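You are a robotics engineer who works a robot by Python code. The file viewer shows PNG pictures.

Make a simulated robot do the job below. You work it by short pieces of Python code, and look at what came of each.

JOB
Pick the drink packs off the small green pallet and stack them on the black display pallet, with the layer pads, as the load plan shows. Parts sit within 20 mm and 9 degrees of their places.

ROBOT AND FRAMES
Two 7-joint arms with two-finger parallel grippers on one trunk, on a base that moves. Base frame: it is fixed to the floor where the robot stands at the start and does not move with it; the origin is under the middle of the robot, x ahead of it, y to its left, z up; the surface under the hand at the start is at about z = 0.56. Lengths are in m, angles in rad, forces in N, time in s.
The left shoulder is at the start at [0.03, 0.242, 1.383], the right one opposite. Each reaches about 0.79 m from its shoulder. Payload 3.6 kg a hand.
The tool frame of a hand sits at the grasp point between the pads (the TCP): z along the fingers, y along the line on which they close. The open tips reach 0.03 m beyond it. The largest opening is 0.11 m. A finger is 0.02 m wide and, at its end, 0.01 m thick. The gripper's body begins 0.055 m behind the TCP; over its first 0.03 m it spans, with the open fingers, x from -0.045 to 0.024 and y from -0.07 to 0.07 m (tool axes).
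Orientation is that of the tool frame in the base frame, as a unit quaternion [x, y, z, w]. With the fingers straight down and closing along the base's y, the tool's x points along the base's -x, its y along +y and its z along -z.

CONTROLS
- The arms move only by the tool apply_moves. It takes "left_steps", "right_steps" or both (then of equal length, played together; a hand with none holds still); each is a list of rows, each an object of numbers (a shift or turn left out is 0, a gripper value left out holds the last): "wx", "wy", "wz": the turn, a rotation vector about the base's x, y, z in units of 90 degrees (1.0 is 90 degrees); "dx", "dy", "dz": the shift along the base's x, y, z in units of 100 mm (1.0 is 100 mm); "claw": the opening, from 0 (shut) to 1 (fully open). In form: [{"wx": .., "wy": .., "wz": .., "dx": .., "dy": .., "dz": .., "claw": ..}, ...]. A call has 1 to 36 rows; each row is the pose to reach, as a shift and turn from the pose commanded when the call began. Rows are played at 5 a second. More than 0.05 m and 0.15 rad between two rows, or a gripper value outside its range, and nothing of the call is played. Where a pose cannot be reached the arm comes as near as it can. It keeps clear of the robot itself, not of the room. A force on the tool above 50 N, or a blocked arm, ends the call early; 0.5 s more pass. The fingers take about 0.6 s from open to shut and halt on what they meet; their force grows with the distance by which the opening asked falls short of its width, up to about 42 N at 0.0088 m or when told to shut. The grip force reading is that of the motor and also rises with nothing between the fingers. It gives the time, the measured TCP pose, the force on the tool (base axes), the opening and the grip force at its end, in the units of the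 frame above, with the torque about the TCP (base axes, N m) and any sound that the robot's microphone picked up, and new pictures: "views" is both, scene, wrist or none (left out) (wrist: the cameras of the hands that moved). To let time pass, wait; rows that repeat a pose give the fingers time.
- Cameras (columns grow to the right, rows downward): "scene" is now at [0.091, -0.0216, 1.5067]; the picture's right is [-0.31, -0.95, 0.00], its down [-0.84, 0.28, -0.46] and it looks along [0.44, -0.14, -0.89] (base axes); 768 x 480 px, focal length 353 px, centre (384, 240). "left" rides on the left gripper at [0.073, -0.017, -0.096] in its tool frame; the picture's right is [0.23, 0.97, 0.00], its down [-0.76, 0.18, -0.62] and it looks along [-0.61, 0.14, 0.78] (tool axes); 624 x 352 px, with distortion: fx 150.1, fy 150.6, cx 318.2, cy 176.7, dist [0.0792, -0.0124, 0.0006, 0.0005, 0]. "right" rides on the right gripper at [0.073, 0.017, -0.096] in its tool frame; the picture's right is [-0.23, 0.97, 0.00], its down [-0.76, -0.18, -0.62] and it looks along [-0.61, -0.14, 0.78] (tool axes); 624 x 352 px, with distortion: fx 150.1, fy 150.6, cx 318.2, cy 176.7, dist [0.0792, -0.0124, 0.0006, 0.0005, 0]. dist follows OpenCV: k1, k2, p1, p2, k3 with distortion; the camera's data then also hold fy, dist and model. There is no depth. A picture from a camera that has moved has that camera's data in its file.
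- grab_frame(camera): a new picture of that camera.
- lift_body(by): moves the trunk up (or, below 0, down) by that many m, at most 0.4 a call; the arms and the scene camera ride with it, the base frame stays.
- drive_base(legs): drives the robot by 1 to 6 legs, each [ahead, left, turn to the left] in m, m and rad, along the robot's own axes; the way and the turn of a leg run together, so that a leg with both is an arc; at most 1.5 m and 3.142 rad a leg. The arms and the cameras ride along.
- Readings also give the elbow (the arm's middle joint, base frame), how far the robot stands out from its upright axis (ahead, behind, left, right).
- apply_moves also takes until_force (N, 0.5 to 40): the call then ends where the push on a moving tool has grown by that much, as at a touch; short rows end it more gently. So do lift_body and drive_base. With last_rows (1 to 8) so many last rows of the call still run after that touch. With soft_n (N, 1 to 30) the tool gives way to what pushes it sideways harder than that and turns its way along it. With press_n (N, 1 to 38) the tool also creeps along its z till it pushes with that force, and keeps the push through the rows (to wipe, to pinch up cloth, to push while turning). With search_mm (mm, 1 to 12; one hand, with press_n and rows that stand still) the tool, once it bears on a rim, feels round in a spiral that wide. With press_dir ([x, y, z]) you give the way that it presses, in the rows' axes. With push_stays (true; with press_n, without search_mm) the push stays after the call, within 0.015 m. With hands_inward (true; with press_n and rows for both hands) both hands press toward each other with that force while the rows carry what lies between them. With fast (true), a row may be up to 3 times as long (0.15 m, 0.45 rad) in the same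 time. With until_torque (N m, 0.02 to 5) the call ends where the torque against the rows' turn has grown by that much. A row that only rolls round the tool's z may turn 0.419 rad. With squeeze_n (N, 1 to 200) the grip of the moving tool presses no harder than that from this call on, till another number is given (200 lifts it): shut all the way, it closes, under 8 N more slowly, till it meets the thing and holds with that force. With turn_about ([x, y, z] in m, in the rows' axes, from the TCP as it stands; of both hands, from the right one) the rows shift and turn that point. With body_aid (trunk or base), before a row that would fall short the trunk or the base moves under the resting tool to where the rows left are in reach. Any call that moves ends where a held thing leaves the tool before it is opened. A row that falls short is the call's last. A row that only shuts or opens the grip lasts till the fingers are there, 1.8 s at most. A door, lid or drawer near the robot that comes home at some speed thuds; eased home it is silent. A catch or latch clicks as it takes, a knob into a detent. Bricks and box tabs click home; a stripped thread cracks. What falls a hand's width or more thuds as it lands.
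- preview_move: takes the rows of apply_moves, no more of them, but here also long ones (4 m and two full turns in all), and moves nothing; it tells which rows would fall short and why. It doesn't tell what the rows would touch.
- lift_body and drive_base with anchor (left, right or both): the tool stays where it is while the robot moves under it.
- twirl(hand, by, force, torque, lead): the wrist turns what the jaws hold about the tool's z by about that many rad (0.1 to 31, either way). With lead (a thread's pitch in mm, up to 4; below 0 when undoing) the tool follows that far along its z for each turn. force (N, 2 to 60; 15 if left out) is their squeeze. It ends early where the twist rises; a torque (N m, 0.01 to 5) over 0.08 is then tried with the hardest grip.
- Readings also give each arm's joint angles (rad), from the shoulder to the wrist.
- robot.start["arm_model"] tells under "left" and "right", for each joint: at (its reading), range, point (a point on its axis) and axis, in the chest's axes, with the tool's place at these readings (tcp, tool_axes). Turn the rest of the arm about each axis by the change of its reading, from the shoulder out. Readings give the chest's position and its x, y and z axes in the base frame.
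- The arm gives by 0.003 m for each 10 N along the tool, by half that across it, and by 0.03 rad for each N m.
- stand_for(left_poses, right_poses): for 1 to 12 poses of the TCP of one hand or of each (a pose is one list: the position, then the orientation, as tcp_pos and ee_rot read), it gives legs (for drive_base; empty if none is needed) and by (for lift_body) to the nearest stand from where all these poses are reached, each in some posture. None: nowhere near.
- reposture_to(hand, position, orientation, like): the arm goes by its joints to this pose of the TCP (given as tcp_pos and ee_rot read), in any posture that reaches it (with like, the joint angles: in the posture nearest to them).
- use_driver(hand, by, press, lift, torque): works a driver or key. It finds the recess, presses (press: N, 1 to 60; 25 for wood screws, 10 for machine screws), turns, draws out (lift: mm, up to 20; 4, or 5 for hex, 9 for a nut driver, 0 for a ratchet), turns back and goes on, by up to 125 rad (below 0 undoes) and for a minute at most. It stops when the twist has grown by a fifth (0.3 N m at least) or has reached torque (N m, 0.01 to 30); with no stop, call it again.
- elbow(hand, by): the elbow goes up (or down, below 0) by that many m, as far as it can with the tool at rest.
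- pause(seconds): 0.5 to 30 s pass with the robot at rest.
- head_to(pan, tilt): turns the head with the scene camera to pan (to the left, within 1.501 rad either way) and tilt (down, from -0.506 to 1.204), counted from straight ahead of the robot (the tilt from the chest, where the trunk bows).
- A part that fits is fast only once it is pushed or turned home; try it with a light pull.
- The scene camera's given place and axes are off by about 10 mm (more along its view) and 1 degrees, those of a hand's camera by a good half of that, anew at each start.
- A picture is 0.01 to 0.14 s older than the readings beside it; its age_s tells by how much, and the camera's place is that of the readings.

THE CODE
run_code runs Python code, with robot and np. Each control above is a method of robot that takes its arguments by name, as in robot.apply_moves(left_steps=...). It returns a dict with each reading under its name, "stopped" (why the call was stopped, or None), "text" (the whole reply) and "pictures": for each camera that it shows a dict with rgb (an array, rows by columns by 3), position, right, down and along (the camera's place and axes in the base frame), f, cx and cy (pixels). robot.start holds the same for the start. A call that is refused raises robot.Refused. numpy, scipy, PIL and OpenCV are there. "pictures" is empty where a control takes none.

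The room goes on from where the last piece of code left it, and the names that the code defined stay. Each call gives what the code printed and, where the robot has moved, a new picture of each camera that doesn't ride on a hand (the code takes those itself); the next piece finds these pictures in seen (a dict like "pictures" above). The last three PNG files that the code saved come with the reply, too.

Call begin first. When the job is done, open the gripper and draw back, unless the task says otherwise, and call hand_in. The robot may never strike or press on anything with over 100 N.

Request:
begin()

```text
The code runs in /workdir/runs/start0.
clock: 0.0
left_tcp_pos: [0.3294, 0.4343, 1.035]
left_ee_rot: [-0.002, 1.0, 0.0, 0.0]
left_force: [-0.3, 0.2, 0.9]
left_moment: [-0.03, -0.02, -0.03]
left_gripper_width: 0.11
left_grip_force: 0.1
left_joint angles: [0.126, 1.285, -0.415, 1.932, 1.691, -1.667, 0.976]
left_elbow: [0.0684, 0.5368, 1.2868]
right_tcp_pos: [0.4458, -0.2855, 1.0341]
right_ee_rot: [0.0, 1.0, 0.001, 0.0]
right_force: [0.6, 1.0, -0.5]
right_moment: [-0.03, -0.03, -0.01]
right_gripper_width: 0.1099
right_grip_force: 0.2
right_joint angles: [0.501, -0.216, 0.363, 1.669, 1.569, 2.74, 1.536]
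right_elbow: [0.194, -0.1857, 1.1222]
trunk travel left (down, up): [-0.497, 0.266]
robot x, y, heading: [0.0002, -0.0025, 0.002]
stands out: [0.493, 0.275, 0.61, 0.355]
chest position: [0.0111, 0.0009, 1.3835]
chest axes: [[0.9996, 0.0, -0.029], [0.0, 1.0, -0.0002], [0.029, 0.0002, 0.9996]]
head pan, tilt: [-0.316, 1.091]
at 0 s; pictures: scene
```

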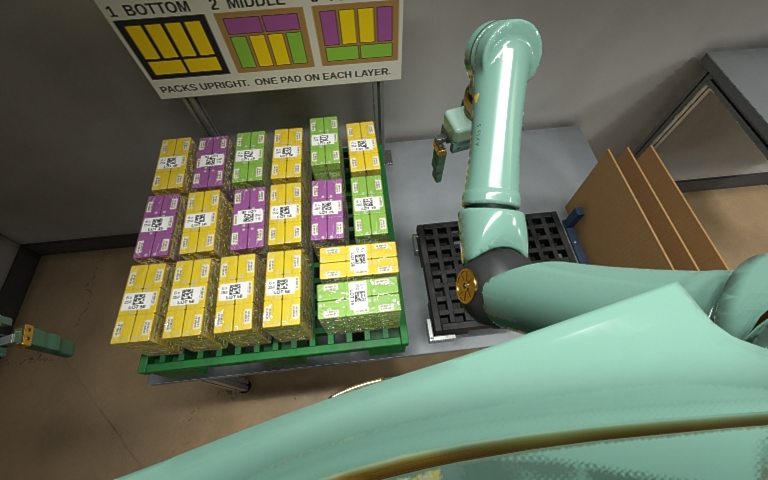

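```python
from PIL import Image
import cv2, json
print(robot.start.keys())
print(robot.start['arm_model'])
def sv(p,name,scale=1,crop=None):
    im=p['rgb'] if isinstance(p,dict) else p
    if crop is not None:
        x0,y0,x1,y1=crop; im=im[y0:y1,x0:x1]
    if scale!=1: im=cv2.resize(im,None,fx=scale,fy=scale,interpolation=cv2.INTER_CUBIC)
    Image.fromarray(im).save(name)
s0=robot.start['pictures']['scene']
print({k:v for k,v in s0.items() if k!='rgb'})
sv(s0,'a.png',3,(90,90,430,400))
r=robot.head_to(pan=0.1,tilt=0.6)
print(r['text'])
s1=r['pictures']['scene']
sv(s1,'b.png',2)
```

```text
dict_keys(['stopped', 'text', 'clock', 'left_tcp_pos', 'left_ee_rot', 'left_force', 'left_moment', 'left_gripper_width', 'left_grip_force', 'left_joint angles', 'left_elbow', 'right_tcp_pos', 'right_ee_rot', 'right_force', 'right_moment', 'right_gripper_width', 'right_grip_force', 'right_joint angles', 'right_elbow', 'trunk travel left (down, up)', 'robot x, y, heading', 'stands out', 'chest position', 'chest axes', 'head pan, tilt', 'pictures', 'arm_model'])
{'left': {'at': [0.12654, 1.28369, -0.41626, 1.9319, 1.69053, -1.66766, 0.97494], 'range': [[-1.15192, 2.96706], [-0.40143, 2.56563], [-2.56563, 2.56563], [0.03491, 2.51327], [-2.86234, 2.86234], [-2.86234, 2.86234], [-3.00197, 3.00197]], 'point': [[0.0195, 0.1735, 0.0003], [0.0195, 0.2415, 0.0003], [0.0229, 0.3313, -0.026], [0.0586, 0.5374, -0.0951], [0.1507, 0.5213, -0.1196], [0.3234, 0.434, -0.1495], [0.325, 0.434, -0.2045]], 'axis': [[0.0, -1.0, -0.0002], [0.992, 0.0, 0.1265], [-0.0358, -0.9591, 0.2807], [-0.2902, -0.2588, -0.9213], [-0.882, 0.446, 0.1525], [-0.7304, -0.4868, 0.4791], [-0.0288, -0.0004, 0.9996]], 'slides': [False, False, False, False, False, False, False], 'tcp': [0.3289, 0.434, -0.3394], 'tool_axes': [[-0.9996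, -0.0009, -0.0288], [-0.0009, 1.0, 0.0004], [0.0288, 0.0004, -0.9996]]}, 'right': {'at': [0.50056, -0.21607, 0.36355, 1.66871, 1.56853, 2.74052, 1.53624], 'range': [[-1.15192, 2.96706], [-0.40143, 2.56563], [-2.56563, 2.56563], [0.03491, 2.51327], [-2.86234, 2.86234], [-2.86234, 2.86234], [-3.00197, 3.00197]], 'point': [[0.0195, -0.1739, 0.0002], [0.0195, -0.2419, 0.0002], [0.0634, -0.2218, -0.08], [0.1908, -0.1851, -0.2559], [0.2812, -0.2137, -0.237], [0.4392, -0.2855, -0.1462], [0.4408, -0.2855, -0.2011]], 'axis': [[0.0, -1.0, -0.0002], [-0.8772, 0.0001, -0.4802], [0.469, 0.2146, -0.8567], [-0.2157, -0.9128, -0.3467], [0.8065, -0.3667, 0.4637], [0.8796, -0.0297, -0.4747], [0.0292, 0.0004, -0.9996]], 'slides': [False, False, False, False, False, False, False], 'tcp': [0.4447, -0.2854, -0.3361], 'tool_axes': [[-0.9996, 0.0, -0.0292], [0.0, 1.0, 0.0004], [0.0292, 0.0004, -0.9996]]}}
{'position': array([ 0.091 , -0.0216,  1.5067]), 'right': array([-3.101e-01, -9.507e-01,  2.000e-04]), 'down': array([-0.8436,  0.275 , -0.4611]), 'along': array([ 0.4383, -0.1432, -0.8873]), 'f': 352.8, 'cx': 384.0, 'cy': 240.0, 'age_s': 0.121}
clock: 1.3
left_tcp_pos: [0.3295, 0.4344, 1.035]
left_ee_rot: [-0.001, 1.0, 0.0, 0.0]
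left_force: [0.8, -0.3, -0.1]
left_moment: [0.06, 0.03, 0.01]
left_gripper_width: 0.11
left_grip_force: 0.0
left_joint angles: [0.126, 1.285, -0.415, 1.932, 1.691, -1.667, 0.976]
left_elbow: [0.0684, 0.5368, 1.2868]
right_tcp_pos: [0.4458, -0.2855, 1.034]
right_ee_rot: [0.0, 1.0, 0.001, 0.0]
right_force: [0.9, 0.2, 0.7]
right_moment: [0.0, -0.03, 0.0]
right_gripper_width: 0.1099
right_grip_force: 0.1
right_joint angles: [0.501, -0.216, 0.363, 1.669, 1.569, 2.74, 1.536]
right_elbow: [0.194, -0.1857, 1.1222]
trunk travel left (down, up): [-0.497, 0.266]
robot x, y, heading: [0.0002, -0.0025, 0.002]
stands out: [0.493, 0.275, 0.61, 0.355]
chest position: [0.0111, 0.0009, 1.3835]
chest axes: [[0.9996, 0.0, -0.029], [0.0, 1.0, -0.0002], [0.029, 0.0002, 0.9996]]
head pan, tilt: [0.098, 0.6]
at 1 s; pictures: scene, a.png, b.png
```

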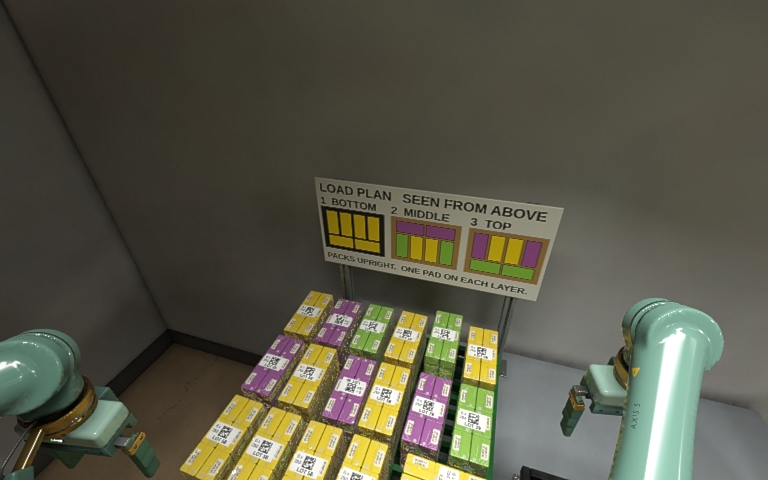

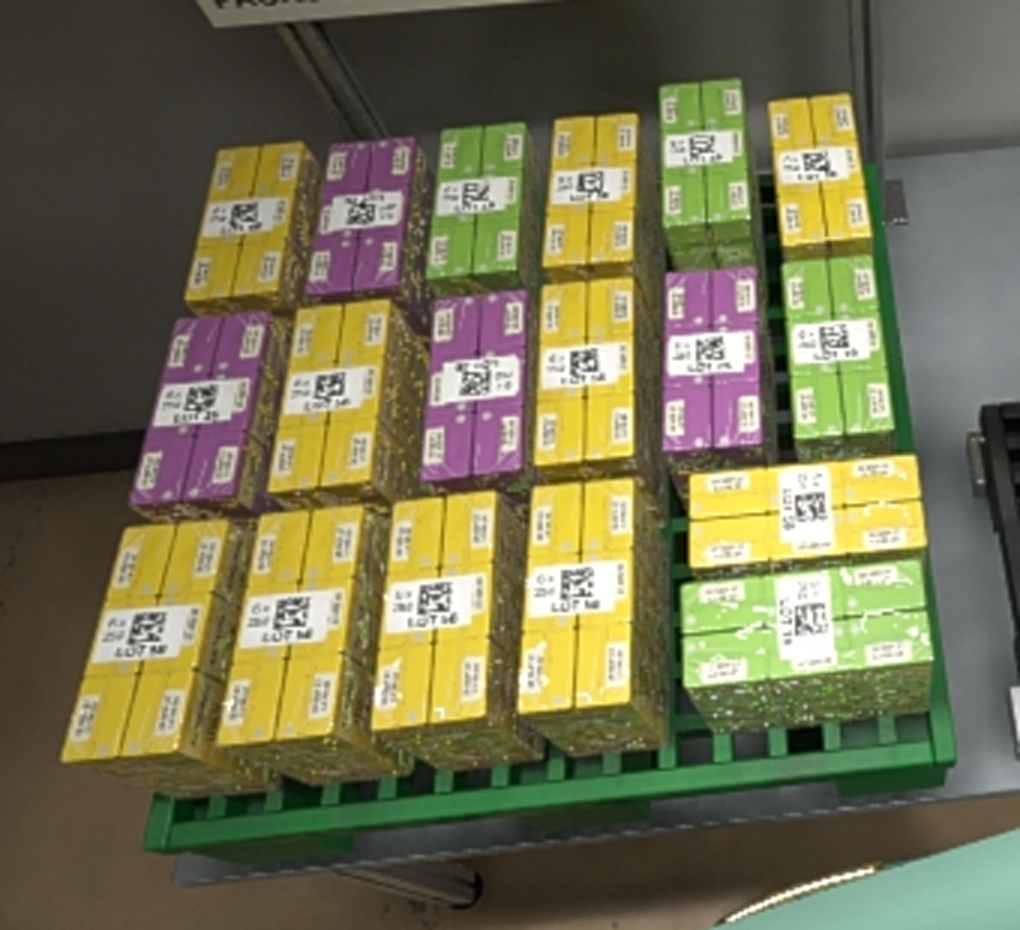

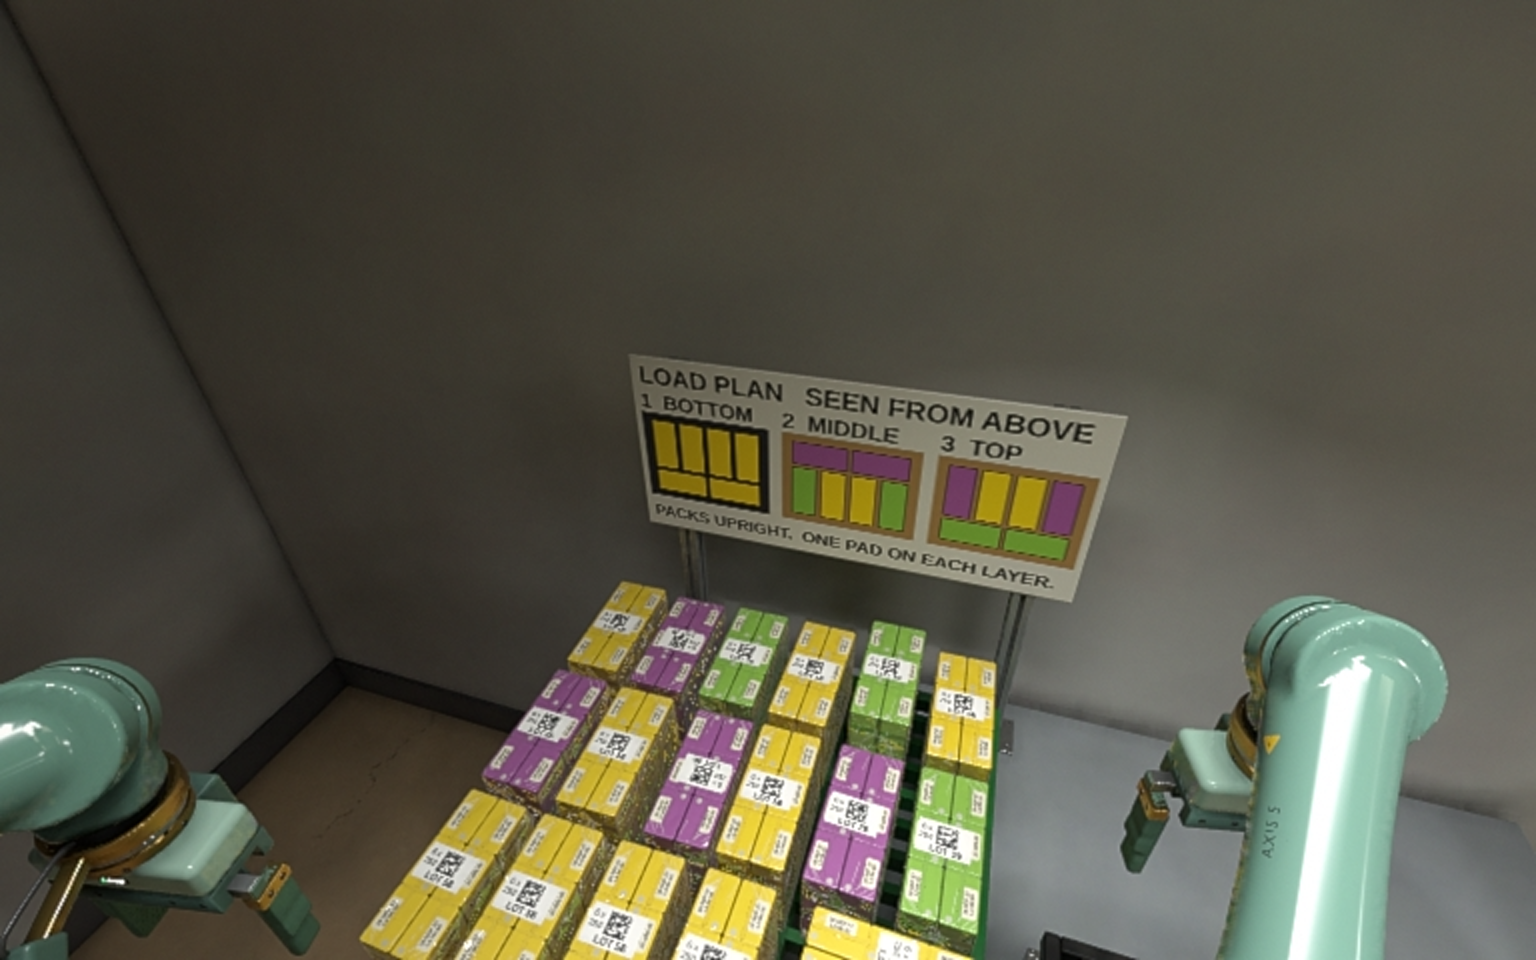

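```python
sv(s1,'a.png',5,(305,165,575,310))
r=robot.head_to(pan=-0.7,tilt=0.9)
s2=r['pictures']['scene']
sv(s2,'b.png',2)
fl=robot.grab_frame(camera='left'); fr=robot.grab_frame(camera='right')
print(fl.keys()); print(fl['pictures'].keys())
pl=fl['pictures']['left']; pr=fr['pictures']['right']
print({k:v for k,v in pr.items() if k!='rgb'})
sv(np.vstack([pl['rgb'],pr['rgb']]),'c.png',2)
```

```text
dict_keys(['stopped', 'text', 'taken', 'pictures'])
dict_keys(['left'])
{'position': array([ 0.3732, -0.2689,  1.1307]), 'right': array([2.275e-01, 9.737e-01, 1.000e-04]), 'down': array([ 0.7623, -0.1783,  0.6222]), 'along': array([ 0.6059, -0.1415, -0.7829]), 'f': 150.1, 'cx': 318.2, 'cy': 176.7, 'fy': 150.6, 'dist': array([ 0.0792, -0.0124,  0.0006,  0.0005,  0.    ]), 'model': 'radial', 'age_s': 0.103}
at 3 s; pictures: scene, a.png, b.png, c.png
```

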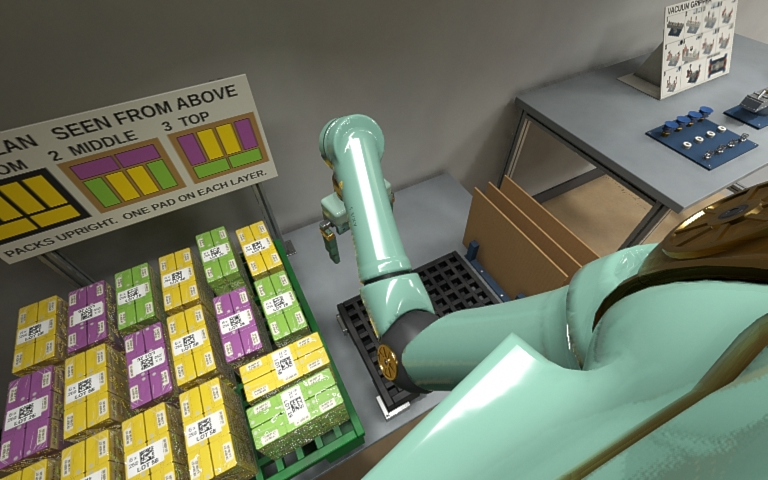

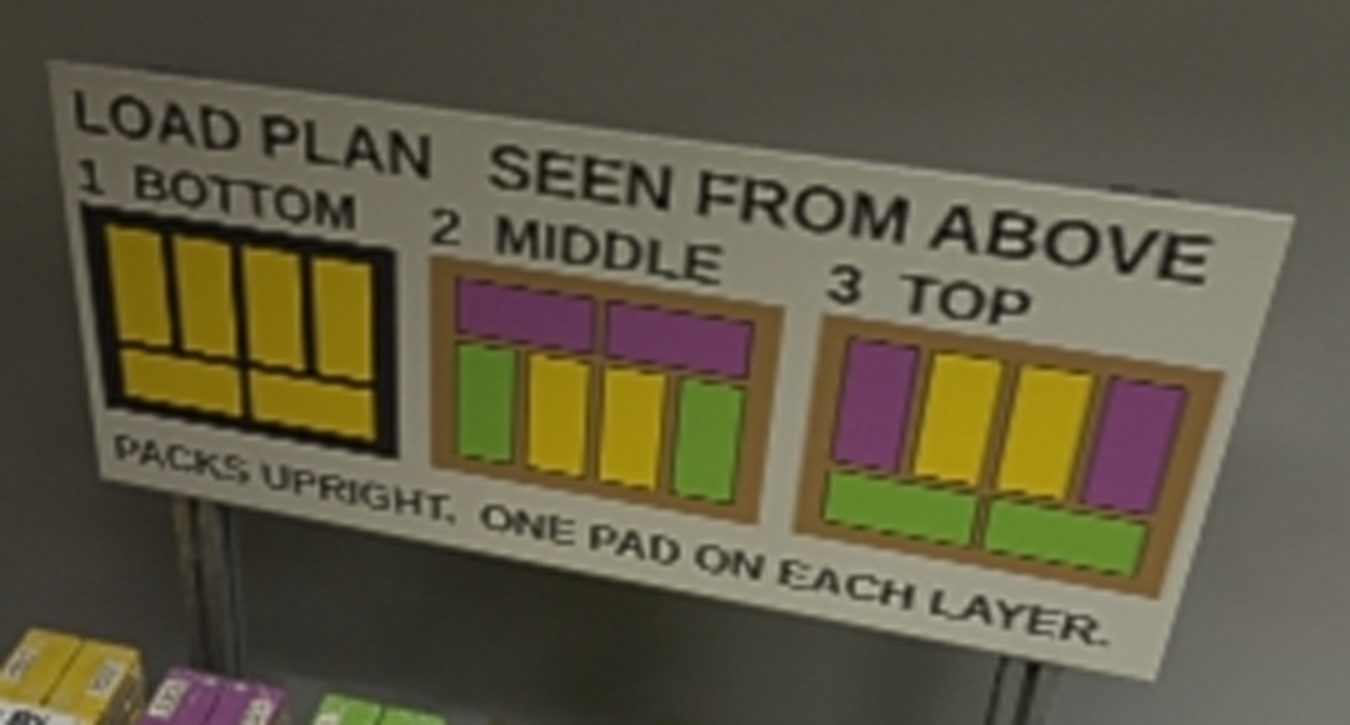

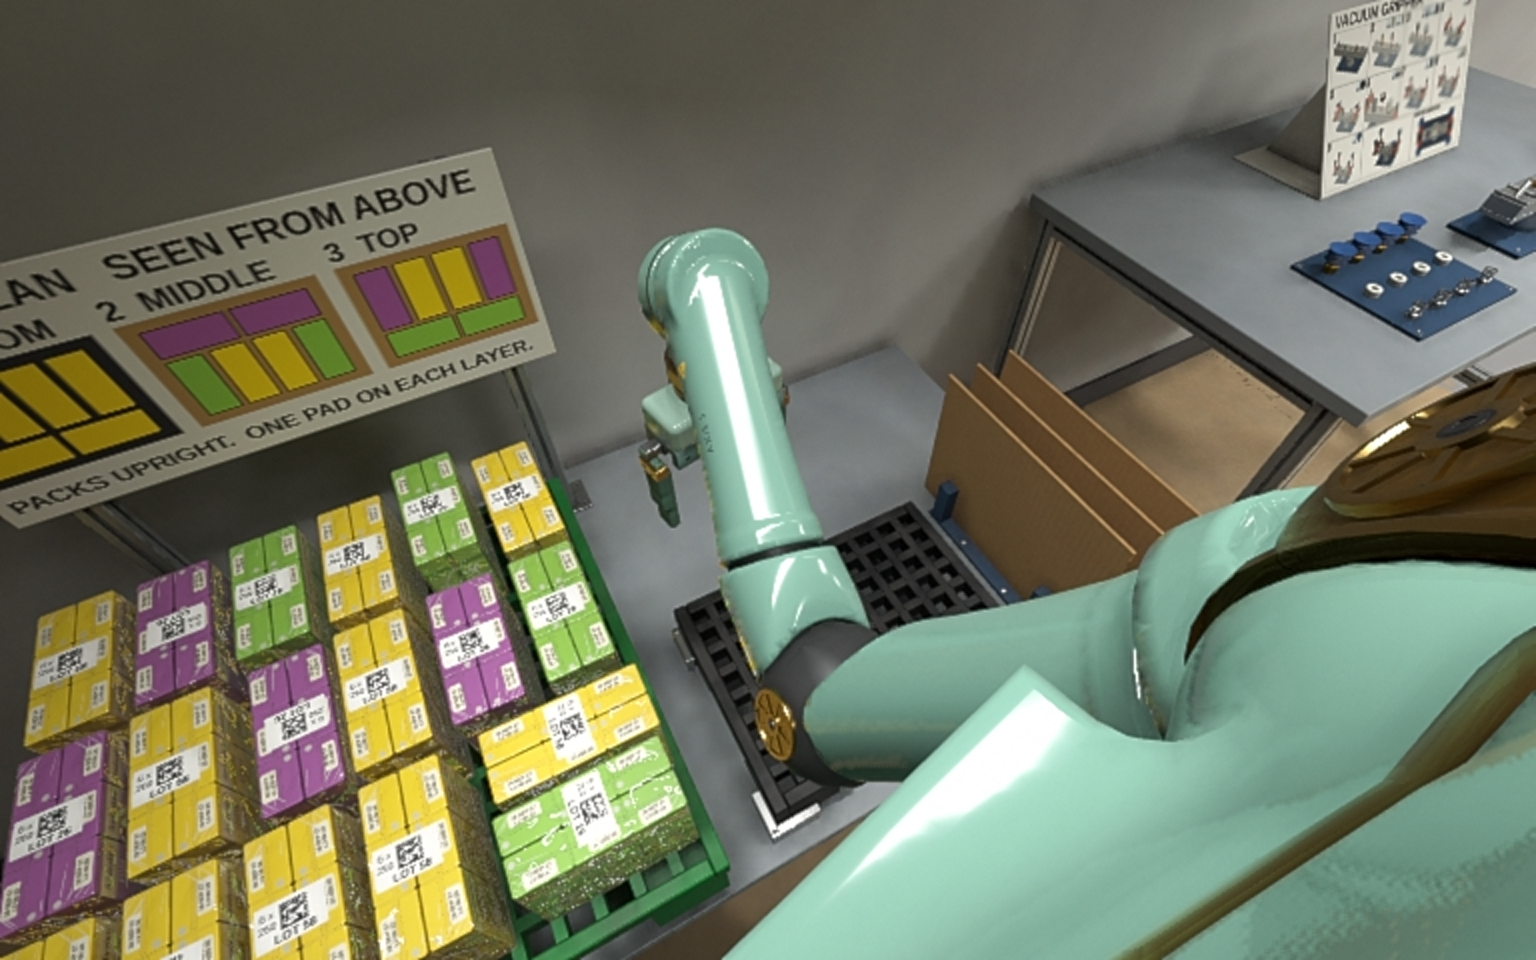

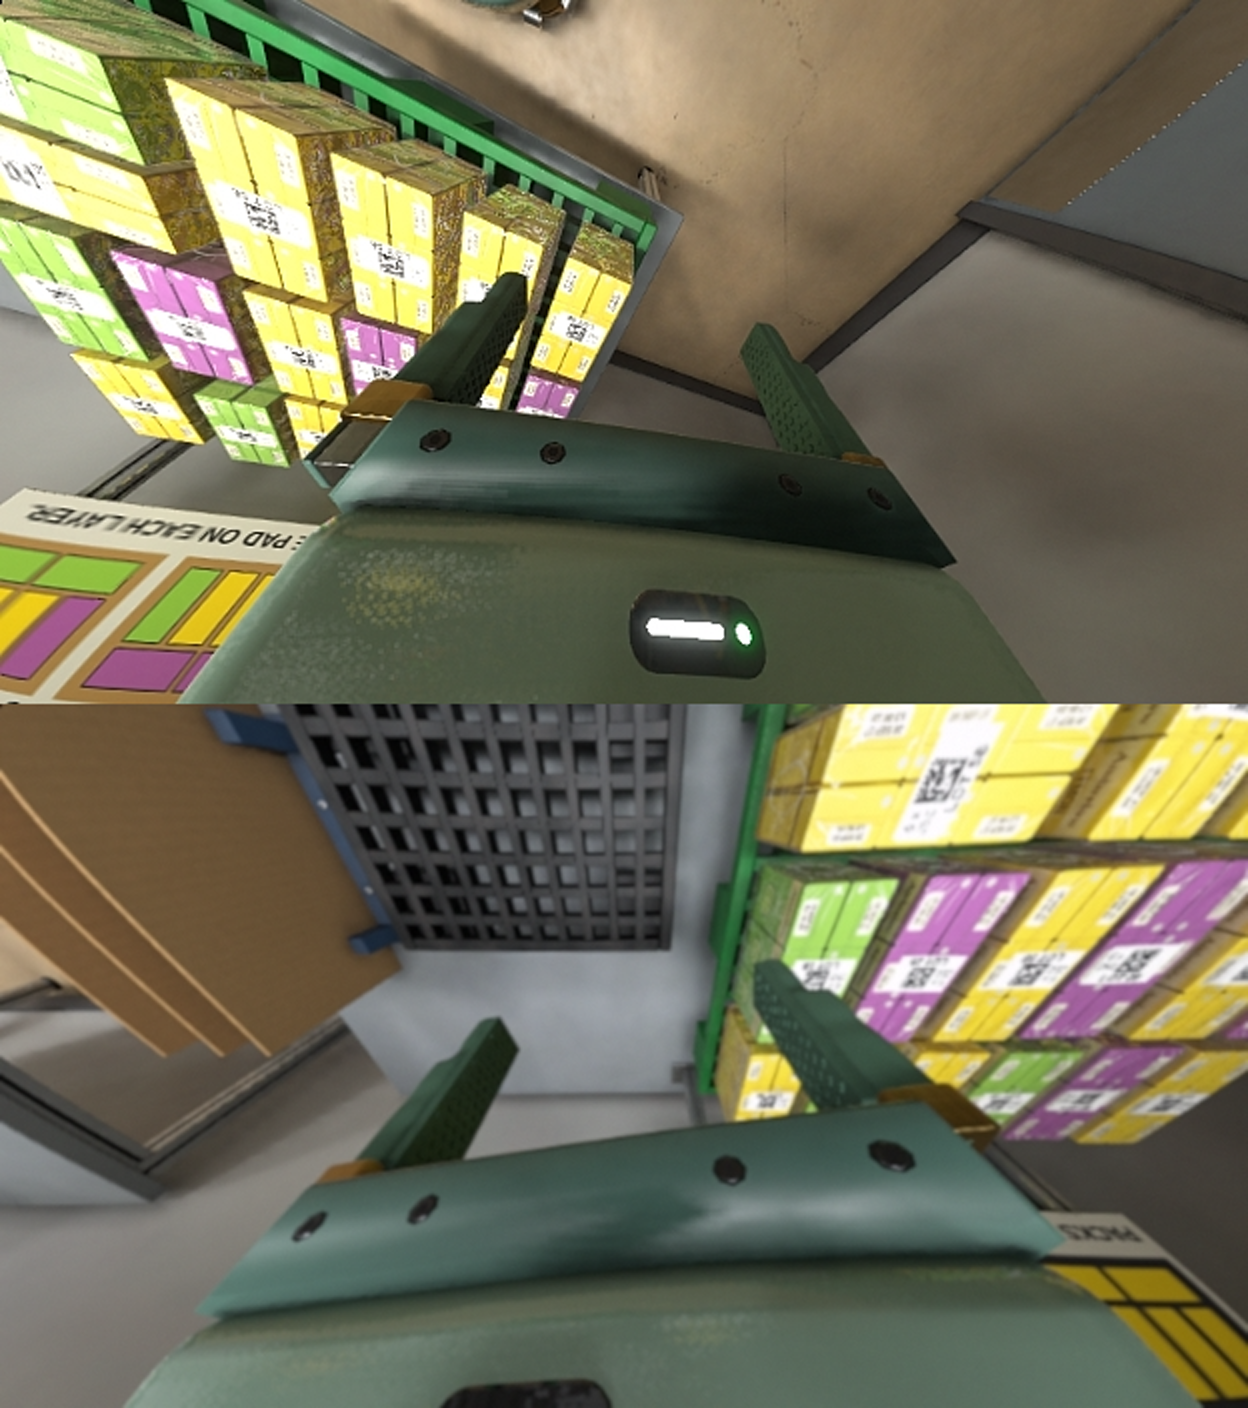

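```python
from scipy.spatial.transform import Rotation as R
def Rm(p): return np.stack([p['right'],p['down'],p['along']],1)
def Km(p): return np.array([[p['f'],0,p['cx']],[0,p.get('fy',p['f']),p['cy']],[0,0,1.]])
def ray(p,uv):
    uv=np.array(uv,float).reshape(-1,2)
    if 'dist' in p:
        n=cv2.undistortPointsIter(uv.reshape(-1,1,2),Km(p),np.array(p['dist']),None,None,(3,100,1e-9)).reshape(-1,2)
    else: n=(uv-[p['cx'],p['cy']])/p['f']
    d=np.c_[n,np.ones(len(n))]@Rm(p).T
    return d/np.linalg.norm(d,axis=1,keepdims=True)
def onz(p,uv,z):
    d=ray(p,uv); o=p['position']; t=(z-o[2])/d[:,2]
    q=o+d*t[:,None]
    return q[0] if len(q)==1 else q
def proj(p,X):
    X=np.array(X,float).reshape(-1,3); c=(X-p['position'])@Rm(p)
    zz=np.where(c[:,2]>1e-3,c[:,2],np.nan)
    x=c[:,0]/zz; y=c[:,1]/zz
    if 'dist' in p:
        k1,k2,p1,p2,k3=p['dist']; r2=x*x+y*y; r2=np.where(r2>6.5,np.nan,r2); g=1+k1*r2+k2*r2*r2+k3*r2**3
        x,y=x*g+2*p1*x*y+p2*(r2+2*x*x), y*g+p1*(r2+2*y*y)+2*p2*x*y
    return np.c_[x*p['f']+p['cx'],y*p.get('fy',p['f'])+p['cy']]
def tri(obs):
    A=np.zeros((3,3));b=np.zeros(3)
    for p,uv in obs:
        d=ray(p,uv)[0]; M=np.eye(3)-np.outer(d,d); A+=M; b+=M@p['position']
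    X=np.linalg.solve(A,b)
    return X,[np.round(proj(p,X)[0]-uv,1) for p,uv in obs]
def ortho(p,z,xr,yr,res=0.001,grid=0.05):
    # picture: up = +x, left = +y
    xs=np.arange(xr[1],xr[0],-res); ys=np.arange(yr[1],yr[0],-res)
    Y,X=np.meshgrid(ys,xs); P=np.c_[X.ravel(),Y.ravel(),np.full(X.size,z)]
    uv=np.nan_to_num(proj(p,P),nan=-10).reshape(X.shape+(2,)).astype(np.float32)
    im=cv2.remap(p['rgb'],uv[...,0],uv[...,1],cv2.INTER_CUBIC)
    if grid:
        for x in np.arange(np.ceil(xr[0]/grid)*grid,xr[1],grid):
            v=int(round((xr[1]-x)/res)); cv2.line(im,(0,v),(12,v),(255,0,0),1); cv2.putText(im,'%.2f'%x,(14,v+4),0,0.4,(255,60,60),1)
            for y in np.arange(np.ceil(yr[0]/grid)*grid,yr[1],grid):
                u=int(round((yr[1]-y)/res)); cv2.drawMarker(im,(u,v),(255,0,0),cv2.MARKER_CROSS,5,1)
        for y in np.arange(np.ceil(yr[0]/grid)*grid,yr[1],grid):
            u=int(round((yr[1]-y)/res)); cv2.putText(im,'%.2f'%y,(u-14,12),0,0.4,(255,60,60),1)
    return im
np.set_printoptions(precision=4,suppress=True,linewidth=160)
# QR centres
print('Ycross',tri([(s0,(360,259)),(pr,(941/2,(780-704)/2))]))
print('P mid5',tri([(s0,(326.5,207.5)),(pr,(920/2,(972-704)/2)),(pl,(190/2,331/2))]))
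print('Y mid4',tri([(s0,(285.5,212)),(pr,(1028/2,(970-704)/2)),(pl,(297/2,356/2))]))
print('Y near4',tri([(s0,(282.5,286)),(pl,(262/2,213/2))]))
print('Y near1',tri([(s0,(139,301)),(pl,(577/2,329/2))]))
print('G far5',tri([(s0,(324.5,139.5)),(pl,(246/2,436/2))]))
print('Y far6',tri([(s0,(362,145)),(pl,(145/2,405/2)),(pr,(768/2,(1101-704)/2))]))
print('G mid6',tri([(s0,(368.5,204)),(pl,(65/2,295/2))]))
```

```text
Ycross (array([ 0.4055, -0.066 ,  0.8324]), [array([-2.4, -3.1]), array([-2.1, -6.1])])
P mid5 (array([ 0.5661, -0.0241,  0.8217]), [array([-5.2, -4.5]), array([-3.5, -0.9]), array([-3.9, -4.8])])
Y mid4 (array([0.5836, 0.0678, 0.823 ]), [array([-5.2, -5. ]), array([-4.1, -2.8]), array([-2.8, -3.2])])
Y near4 (array([0.4099, 0.102 , 0.8098]), [array([-1.7, -4.9]), array([-1. , -6.5])])
Y near1 (array([0.4695, 0.3914, 0.8099]), [array([-3.3, -4.8]), array([-0.2, -4.7])])
G far5 (array([ 0.7836, -0.0743,  0.808 ]), [array([-2.9, -4.3]), array([-0.5, -4.3])])
Y far6 (array([ 0.7304, -0.1592,  0.8155]), [array([-4.1, -4.9]), array([-2.8, -2.7]), array([-1.7, -2.4])])
G mid6 (array([ 0.5516, -0.128 ,  0.8088]), [array([-2.1, -4.5]), array([-1.1, -5.8])])
at 3 s; pictures: none, as the robot has not moved
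```

```python
sv(ortho(s0,0.815,(0.2,0.95),(-0.3,0.55),0.0008),'a.png')
sv(ortho(s0,0.60,(0.15,1.0),(-0.9,0.55),0.0012),'b.png')
```

```text
at 3 s; pictures: a.png, b.png
```

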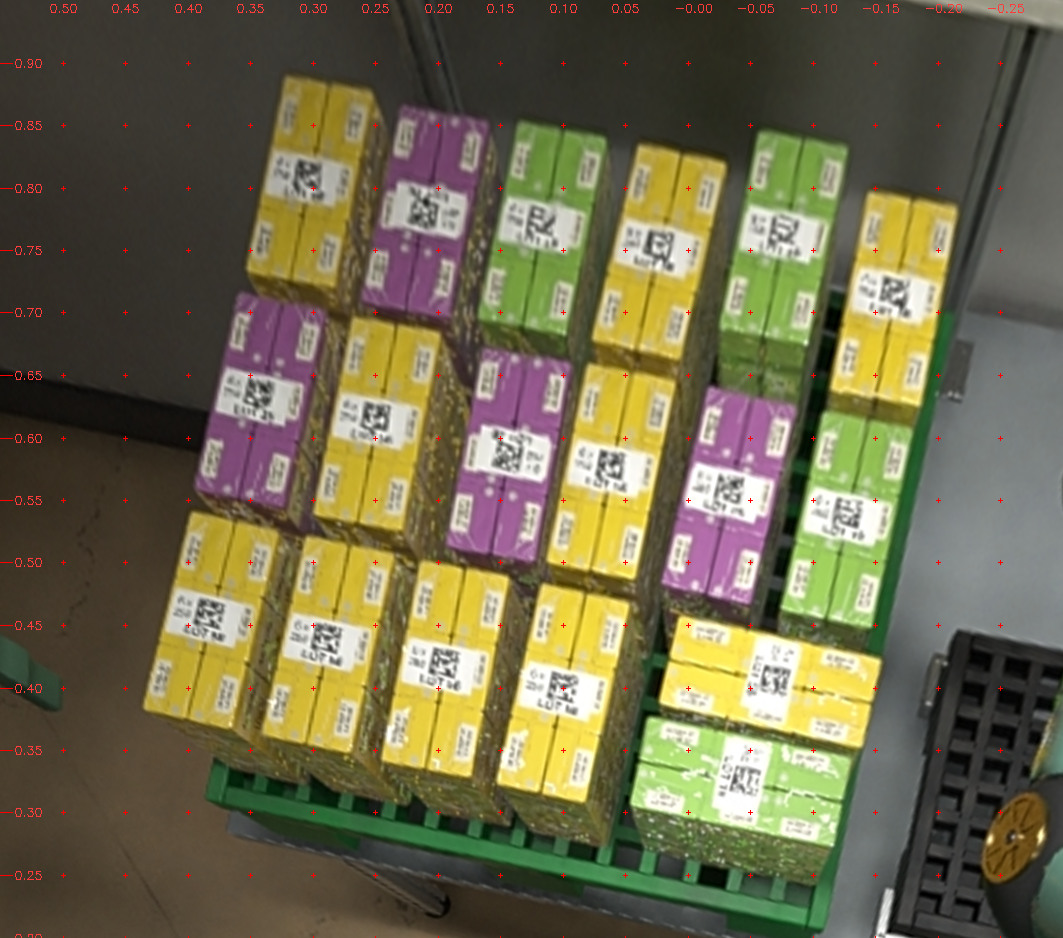

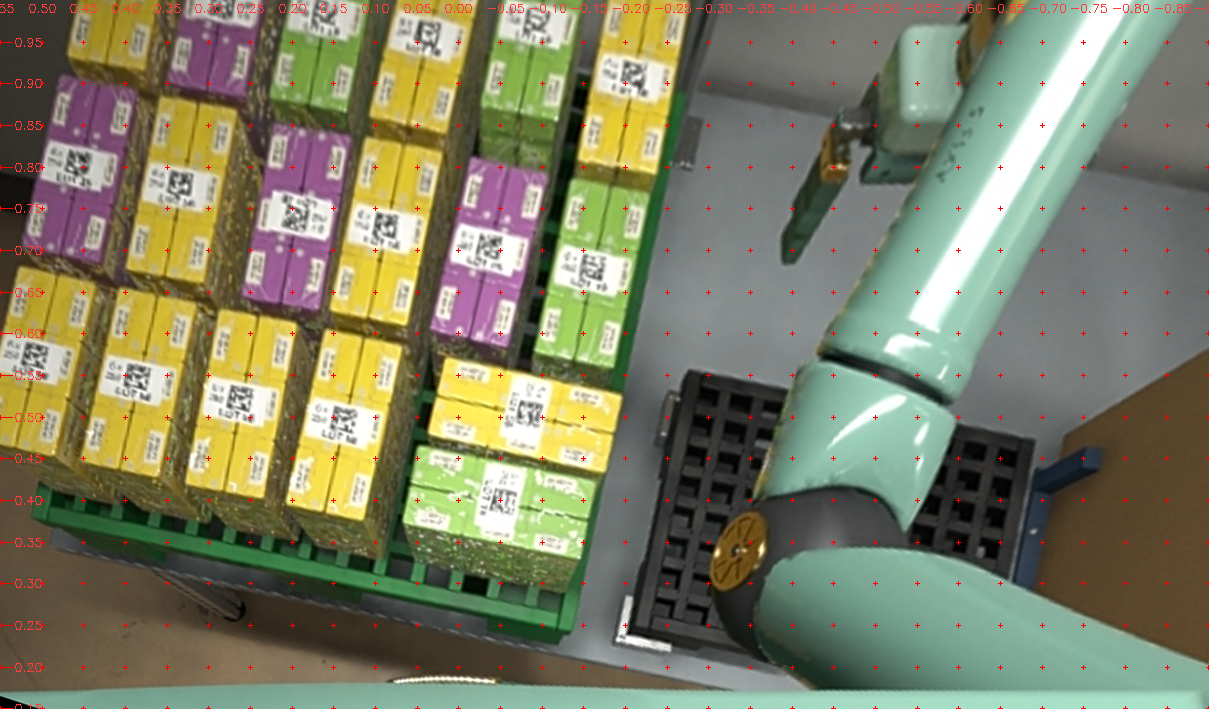

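```python
ST={}
def upd(r):
    for k,v in r.items():
        if k not in('pictures',): ST[k]=v
    return r
upd(robot.pause(seconds=0.5))
def pose(h): return np.array(ST[h+'_tcp_pos'],float),R.from_quat(ST[h+'_ee_rot'])
DOWN=R.from_quat([0,1,0,0])
def dn(yaw_deg): return R.from_euler('z',yaw_deg,degrees=True)*DOWN
def mkrow(dp,rv,claw=None):
    d=dict(dx=float(dp[0]*10),dy=float(dp[1]*10),dz=float(dp[2]*10),wx=float(rv[0]/(np.pi/2)),wy=float(rv[1]/(np.pi/2)),wz=float(rv[2]/(np.pi/2)))
    if claw is not None: d['claw']=float(claw)
    return d
def rows_to(h,pos=None,rot=None,claw=None,step=0.04,astep=0.12,ease=True,nmin=1):
    p0,r0=pose(h)
    dp=np.zeros(3) if pos is None else np.array(pos,float)-p0
    rv=np.zeros(3) if rot is None else (rot*r0.inv()).as_rotvec()
    n=max(np.linalg.norm(dp)/step,np.linalg.norm(rv)/astep)
    if ease and n>1.5:
        N=int(np.ceil(n))+2
        w=np.ones(N); w[0]=w[-1]=0.35
        if N>=4: w[1]=w[-2]=0.7
        s=np.cumsum(w)/w.sum()
    else:
        N=max(nmin,int(np.ceil(n))); s=np.arange(1,N+1)/N
    return [mkrow(dp*t,rv*t,claw) for t in s]
def brief(h):
    p,r=pose(h); e=(r*DOWN.inv()).as_euler('ZYX',degrees=True)
    print(h,'p',p,'ypr',np.round(e,1),'F',ST[h+'_force'],'M',ST[h+'_moment'],'w',ST[h+'_gripper_width'],'g',ST[h+'_grip_force'],'t',ST['clock'],('STOP '+str(ST['stopped'])) if ST.get('stopped') else '')
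def go(h,pos=None,rot=None,claw=None,step=0.04,astep=0.12,ease=True,quiet=False,nmin=1,**kw):
    rows=rows_to(h,pos,rot,claw,step,astep,ease,nmin)
    assert len(rows)<=36,len(rows)
    r=upd(robot.apply_moves(**{h+'_steps':rows},**kw))
    if not quiet or r['stopped']: brief(h)
    return r
def prev(h,pos=None,rot=None):
    r=robot.preview_move(**{h+'_steps':rows_to(h,pos,rot)})
    return r['text']
def grab(c): return robot.grab_frame(camera=c)['pictures'][c]
print(prev('right',[0.45,-0.45,1.05],dn(0)))
print(prev('right',[0.45,-0.05,1.0],dn(0)))
print(prev('right',[0.45,-0.05,1.0],dn(80)))
print(prev('right',[0.45,-0.05,1.0],dn(-100)))
print(robot.stand_for(right_poses=[[0.72,-0.16,0.78]+list(dn(-11).as_quat())]))
print(robot.stand_for(right_poses=[[0.8,0.3,0.78]+list(dn(-11).as_quat())]))
```

```text
every row is in reach
every row is in reach
every row is in reach
right hand would fall short: row 9, 10, 11, 12, 13, 14, 15, 16, 17 (row 9: the arm would meet the robot's body; short by 0.008 m and 0.052 rad; the last pose is in reach with the trunk moved by -0.05 m; with body_aid the robot looks for a place from which the rows are in reach)
{'stopped': None, 'text': 'legs: [[0.0, 0.0, 0.524]]\nby: -0.4', 'legs': [[0.0, 0.0, 0.524]], 'by': -0.4, 'pictures': {}}
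{'stopped': None, 'text': 'legs: [[0.075, 0.075, 0.0], [0.0, 0.0, 1.047]]\nby: -0.4', 'legs': [[0.075, 0.075, 0.0], [0.0, 0.0, 1.047]], 'by': -0.4, 'pictures': {}}
at 3 s; pictures: scene
```

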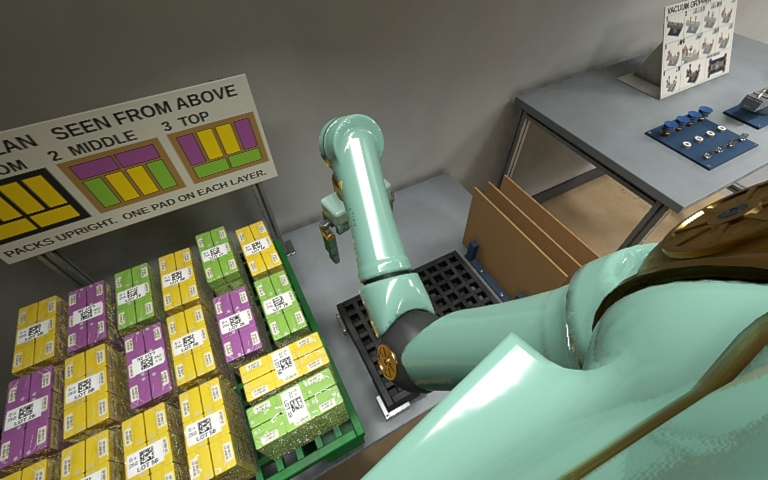

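```python
CAL=[]
def shot(c,tag=''):
    p=grab(c); p['cam']=c; p['tag']=tag
    if c!='scene': p['tcp']=pose(c)
    CAL.append(p); return p
for p,c in((s0,'scene'),(s1,'scene'),(s2,'scene'),(pl,'left'),(pr,'right')):
    p['cam']=c; p['tag']='init'; CAL.append(p)
ims=[]
for pos,yaw in [([0.47,-0.08,1.0],0),([0.50,0.0,0.97],35),([0.47,0.0,1.0],75),([0.48,-0.08,0.95],-40)]:
    t=prev('right',pos,dn(yaw)); print(t)
    if 'every' in t:
        go('right',pos,dn(yaw)); upd(robot.pause(seconds=0.5)); ims.append(shot('right')['rgb']); print(ST['right_joint angles'],ST['right_elbow'])
while len(ims)<4: ims.append(ims[-1]*0)
sv(np.vstack([np.hstack(ims[:2]),np.hstack(ims[2:4])]),'a.png')
```

```text
right hand would fall short: row 6 (row 6: the arm would meet the robot's body; short by 0.011 m and 0.0 rad; another posture of the arm reaches the last pose; with body_aid the robot looks for a place from which the rows are in reach)
every row is in reach
right p [0.4995 0.0011 0.969 ] ypr [35.2  0.1 -0.2] F [-0.5, -0.1, -0.4] M [0.02, 0.03, 0.01] w 0.1099 g 0.1 t 5.9 
[0.747, -0.333, -0.34, 0.819, 2.492, 1.95, 2.365] [0.2434, -0.1311, 1.1831]
every row is in reach
right p [0.4709 0.0001 1.0004] ypr [75.  -0.1  0.3] F [0.4, -0.6, 0.2] M [-0.01, 0.03, 0.0] w 0.1099 g 0.0 t 8.4 
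[0.691, -0.188, -0.602, 1.134, 2.585, 2.231, 1.679] [0.2384, -0.1674, 1.1581]
right hand would fall short: row 15, 16, 17, 18, 19 (row 15: the arm would meet the robot's body; short by 0.004 m and 0.07 rad; another posture of the arm reaches the last pose; with body_aid the robot looks for a place from which the rows are in reach)
at 9 s; pictures: scene, a.png
```

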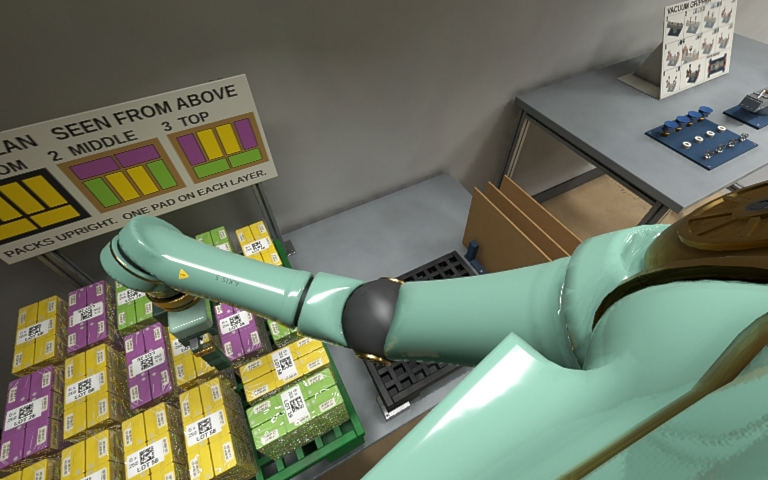

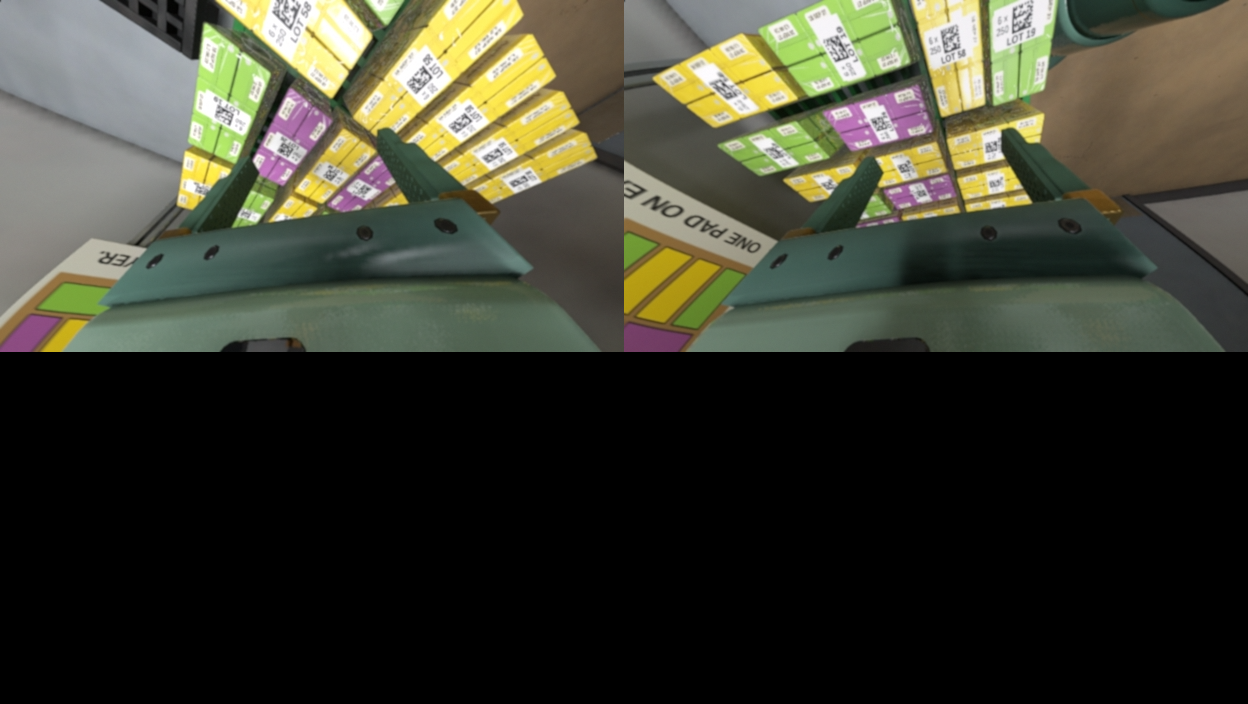

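```python
AM=robot.start['arm_model']
def fk_chest(h,q,pts=False):
    m=AM[h]; Rt=np.eye(3); t=np.zeros(3); P=[];A=[]
    for i in range(7):
        a=np.array(m['axis'][i]); a=a/np.linalg.norm(a); p=np.array(m['point'][i])
        P.append(Rt@p+t); A.append(Rt@a)
        Ri=R.from_rotvec(a*(q[i]-m['at'][i])).as_matrix()
        t=Rt@(p-Ri@p)+t; Rt=Rt@Ri
    pos=Rt@np.array(m['tcp'])+t; Ro=Rt@np.array(m['tool_axes']).T
    return (pos,Ro,np.array(P),np.array(A)) if pts else (pos,Ro)
def chest(): return np.array(ST['chest position']),np.array(ST['chest axes']).T
def fk(h,q,ch=None):
    c,C=ch or chest(); pos,Ro,P,A=fk_chest(h,q,True)
    return C@pos+c,C@Ro,P@C.T+c
print(fk('right',ST['right_joint angles']))
def ik(h,pos,rot,q0,ch=None,it=100,qn=None):
    c,C=ch or chest(); pt=C.T@(np.array(pos)-c); Rt=C.T@rot.as_matrix(); q=np.array(q0,float); rg=np.array(AM[h]['range'])
    for _ in range(it):
        p,Ro,P,A=fk_chest(h,q,True)
        e=np.r_[pt-p,0.3*R.from_matrix(Rt@Ro.T).as_rotvec()]
        if np.linalg.norm(e)<2e-4: break
        J=np.r_[np.cross(A,p-P).T,0.3*A.T]
        dq=J.T@np.linalg.solve(J@J.T+1e-4*np.eye(6),e)
        dq*=min(1,0.3/np.abs(dq).max())
        q=np.clip(q+dq,rg[:,0]+0.03,rg[:,1]-0.03)
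    return q,np.linalg.norm(e)
rng=np.random.default_rng(0)
def sols(h,pos,rot,n=40,ch=None):
    rg=np.array(AM[h]['range']); out=[]
    for _ in range(n):
        q,e=ik(h,pos,rot,rng.uniform(rg[:,0],rg[:,1]),ch)
        if e<1e-3: out.append(q)
    return out
for q in sorted(sols('right',[0.45,-0.2,1.03],dn(0),60),key=lambda q:q[1]): print(np.round(q,2),fk('right',q)[2][3])
```

```text
(array([0.47  , 0.0002, 1.0009]), array([[-0.2615, -0.9652, -0.0053],
       [-0.9652,  0.2615,  0.0029],
       [-0.0014,  0.0058, -1.    ]]), array([[ 0.0305, -0.1729,  1.3834],
       [ 0.0305, -0.2409,  1.3834],
       [ 0.087 , -0.2234,  1.3109],
       [ 0.236 , -0.1663,  1.159 ],
       [ 0.3172, -0.1146,  1.1503],
       [ 0.4711, -0.0003,  1.1909],
       [ 0.4708, -0.0002,  1.1359]]))
[ 0.47 -0.37  0.26  1.64  0.58 -2.6   0.77] [ 0.1825 -0.1346  1.1309]
[ 0.47 -0.37  0.26  1.64  0.58 -2.6   0.77] [ 0.1825 -0.1346  1.1309]
[ 0.47 -0.35  0.23  1.64  0.63 -2.62  0.82] [ 0.182  -0.14    1.1284]
[ 0.44 -0.2   0.07  1.64  1.68  2.78  1.82] [ 0.1809 -0.1811  1.1151]
[ 0.44 -0.2   0.07  1.64  1.68  2.78  1.82] [ 0.1809 -0.1812  1.1151]
[ 0.47  0.12 -0.25  1.64  1.46 -2.78  1.51] [ 0.1895 -0.2703  1.1151]
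[ 0.52  0.25 -0.4   1.64  2.47  2.64  2.48] [ 0.1975 -0.3065  1.1266]
[ 0.58  0.36 -0.54  1.64  1.57 -2.5   1.55] [ 0.2066 -0.3361  1.1424]
[ 1.85  0.41 -2.53  1.64 -1.53  0.84 -2.36] [ 0.3205 -0.349   1.4318]
[ 1.83  0.43 -2.5   1.64 -1.56  0.87 -2.36] [ 0.3193 -0.3542  1.4272]
[ 1.83  0.43 -2.5   1.64 -1.57  0.87 -2.36] [ 0.3192 -0.3546  1.4269]
[ 1.81  0.45 -2.46  1.64  2.   -0.91  1.26] [ 0.3175 -0.3609  1.4209]
[ 1.81  0.45 -2.45  1.64  2.   -0.91  1.26] [ 0.3174 -0.3612  1.4206]
[ 0.67  0.48 -0.73  1.64  1.61 -2.31  1.54] [ 0.2192 -0.3666  1.1672]
[ 1.74  0.52 -2.34  1.64  1.94 -1.02  1.31] [ 0.312  -0.3771  1.4028]
[ 0.86  0.61 -1.04  1.64 -2.83  2.03 -2.97] [ 0.2403 -0.3995  1.213 ]
[ 0.86  0.61 -1.04  1.64 -2.83  2.03 -2.97] [ 0.2403 -0.3995  1.2131]
[ 0.86  0.61 -1.04  1.64 -2.83  2.03 -2.97] [ 0.2403 -0.3995  1.2131]
[ 0.92  0.64 -1.12  1.64  1.68 -1.96  1.51] [ 0.2455 -0.4049  1.2252]
[ 0.94  0.64 -1.16  1.64 -2.71  1.93 -2.88] [ 0.2477 -0.4069  1.2303]
[ 0.95  0.65 -1.17  1.64  1.69 -1.92  1.51] [ 0.2484 -0.4074  1.2318]
[ 1.46  0.66 -1.9   1.64  1.81 -1.38  1.42] [ 0.2897 -0.4107  1.3372]
[ 1.41  0.67 -1.83  1.64  1.8  -1.43  1.43] [ 0.286  -0.4132  1.327 ]
[ 1.06  0.68 -1.33  1.64 -2.56  1.8  -2.77] [ 0.2579 -0.4138  1.2546]
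[ 1.15  0.69 -1.46  1.64 -2.45  1.7  -2.7 ] [ 0.2655 -0.4166  1.2736]
at 9 s; pictures: none, as the robot has not moved
```

```python
go('right',[0.45,-0.2,1.1],dn(40))
try:
    r=upd(robot.reposture_to(hand='right',position=[0.42,-0.25,1.1],orientation=list(dn(0).as_quat()),like=[0.92,0.64,-1.12,1.64,1.68,-1.96,1.51]))
    print(r['text'])
except robot.Refused as e: print('refused',e)
```

```text
right p [ 0.4491 -0.2001  1.1014] ypr [40.   0.2 -0.4] F [-0.8, 0.3, -0.9] M [0.0, -0.01, 0.0] w 0.1099 g 0.0 t 11.1 
clock: 16.8
left_tcp_pos: [0.3292, 0.4339, 1.0352]
left_ee_rot: [-0.001, 1.0, 0.0, 0.0]
left_force: [0.2, -0.3, 0.1]
left_moment: [0.02, 0.01, -0.01]
left_gripper_width: 0.11
left_grip_force: 0.1
left_joint angles: [0.127, 1.281, -0.417, 1.93, 1.688, -1.669, 0.974]
left_elbow: [0.0662, 0.5343, 1.289]
right_tcp_pos: [0.4206, -0.2504, 1.0996]
right_ee_rot: [-0.001, 1.0, 0.0, -0.001]
right_force: [0.5, -0.1, -0.7]
right_moment: [0.03, -0.02, -0.01]
right_gripper_width: 0.1099
right_grip_force: 0.0
right_joint angles: [1.018, 0.864, -1.122, 1.881, 1.908, -2.051, 1.606]
right_elbow: [0.2249, -0.462, 1.2761]
trunk travel left (down, up): [-0.497, 0.266]
robot x, y, heading: [0.0002, -0.0025, 0.002]
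stands out: [0.474, 0.275, 0.609, 0.536]
chest position: [0.0098, -0.0005, 1.3857]
chest axes: [[0.9996, 0.0, -0.0285], [0.0, 1.0, 0.0], [0.0285, 0.0, 0.9996]]
head pan, tilt: [-0.702, 0.901]
at 17 s; pictures: scene
```

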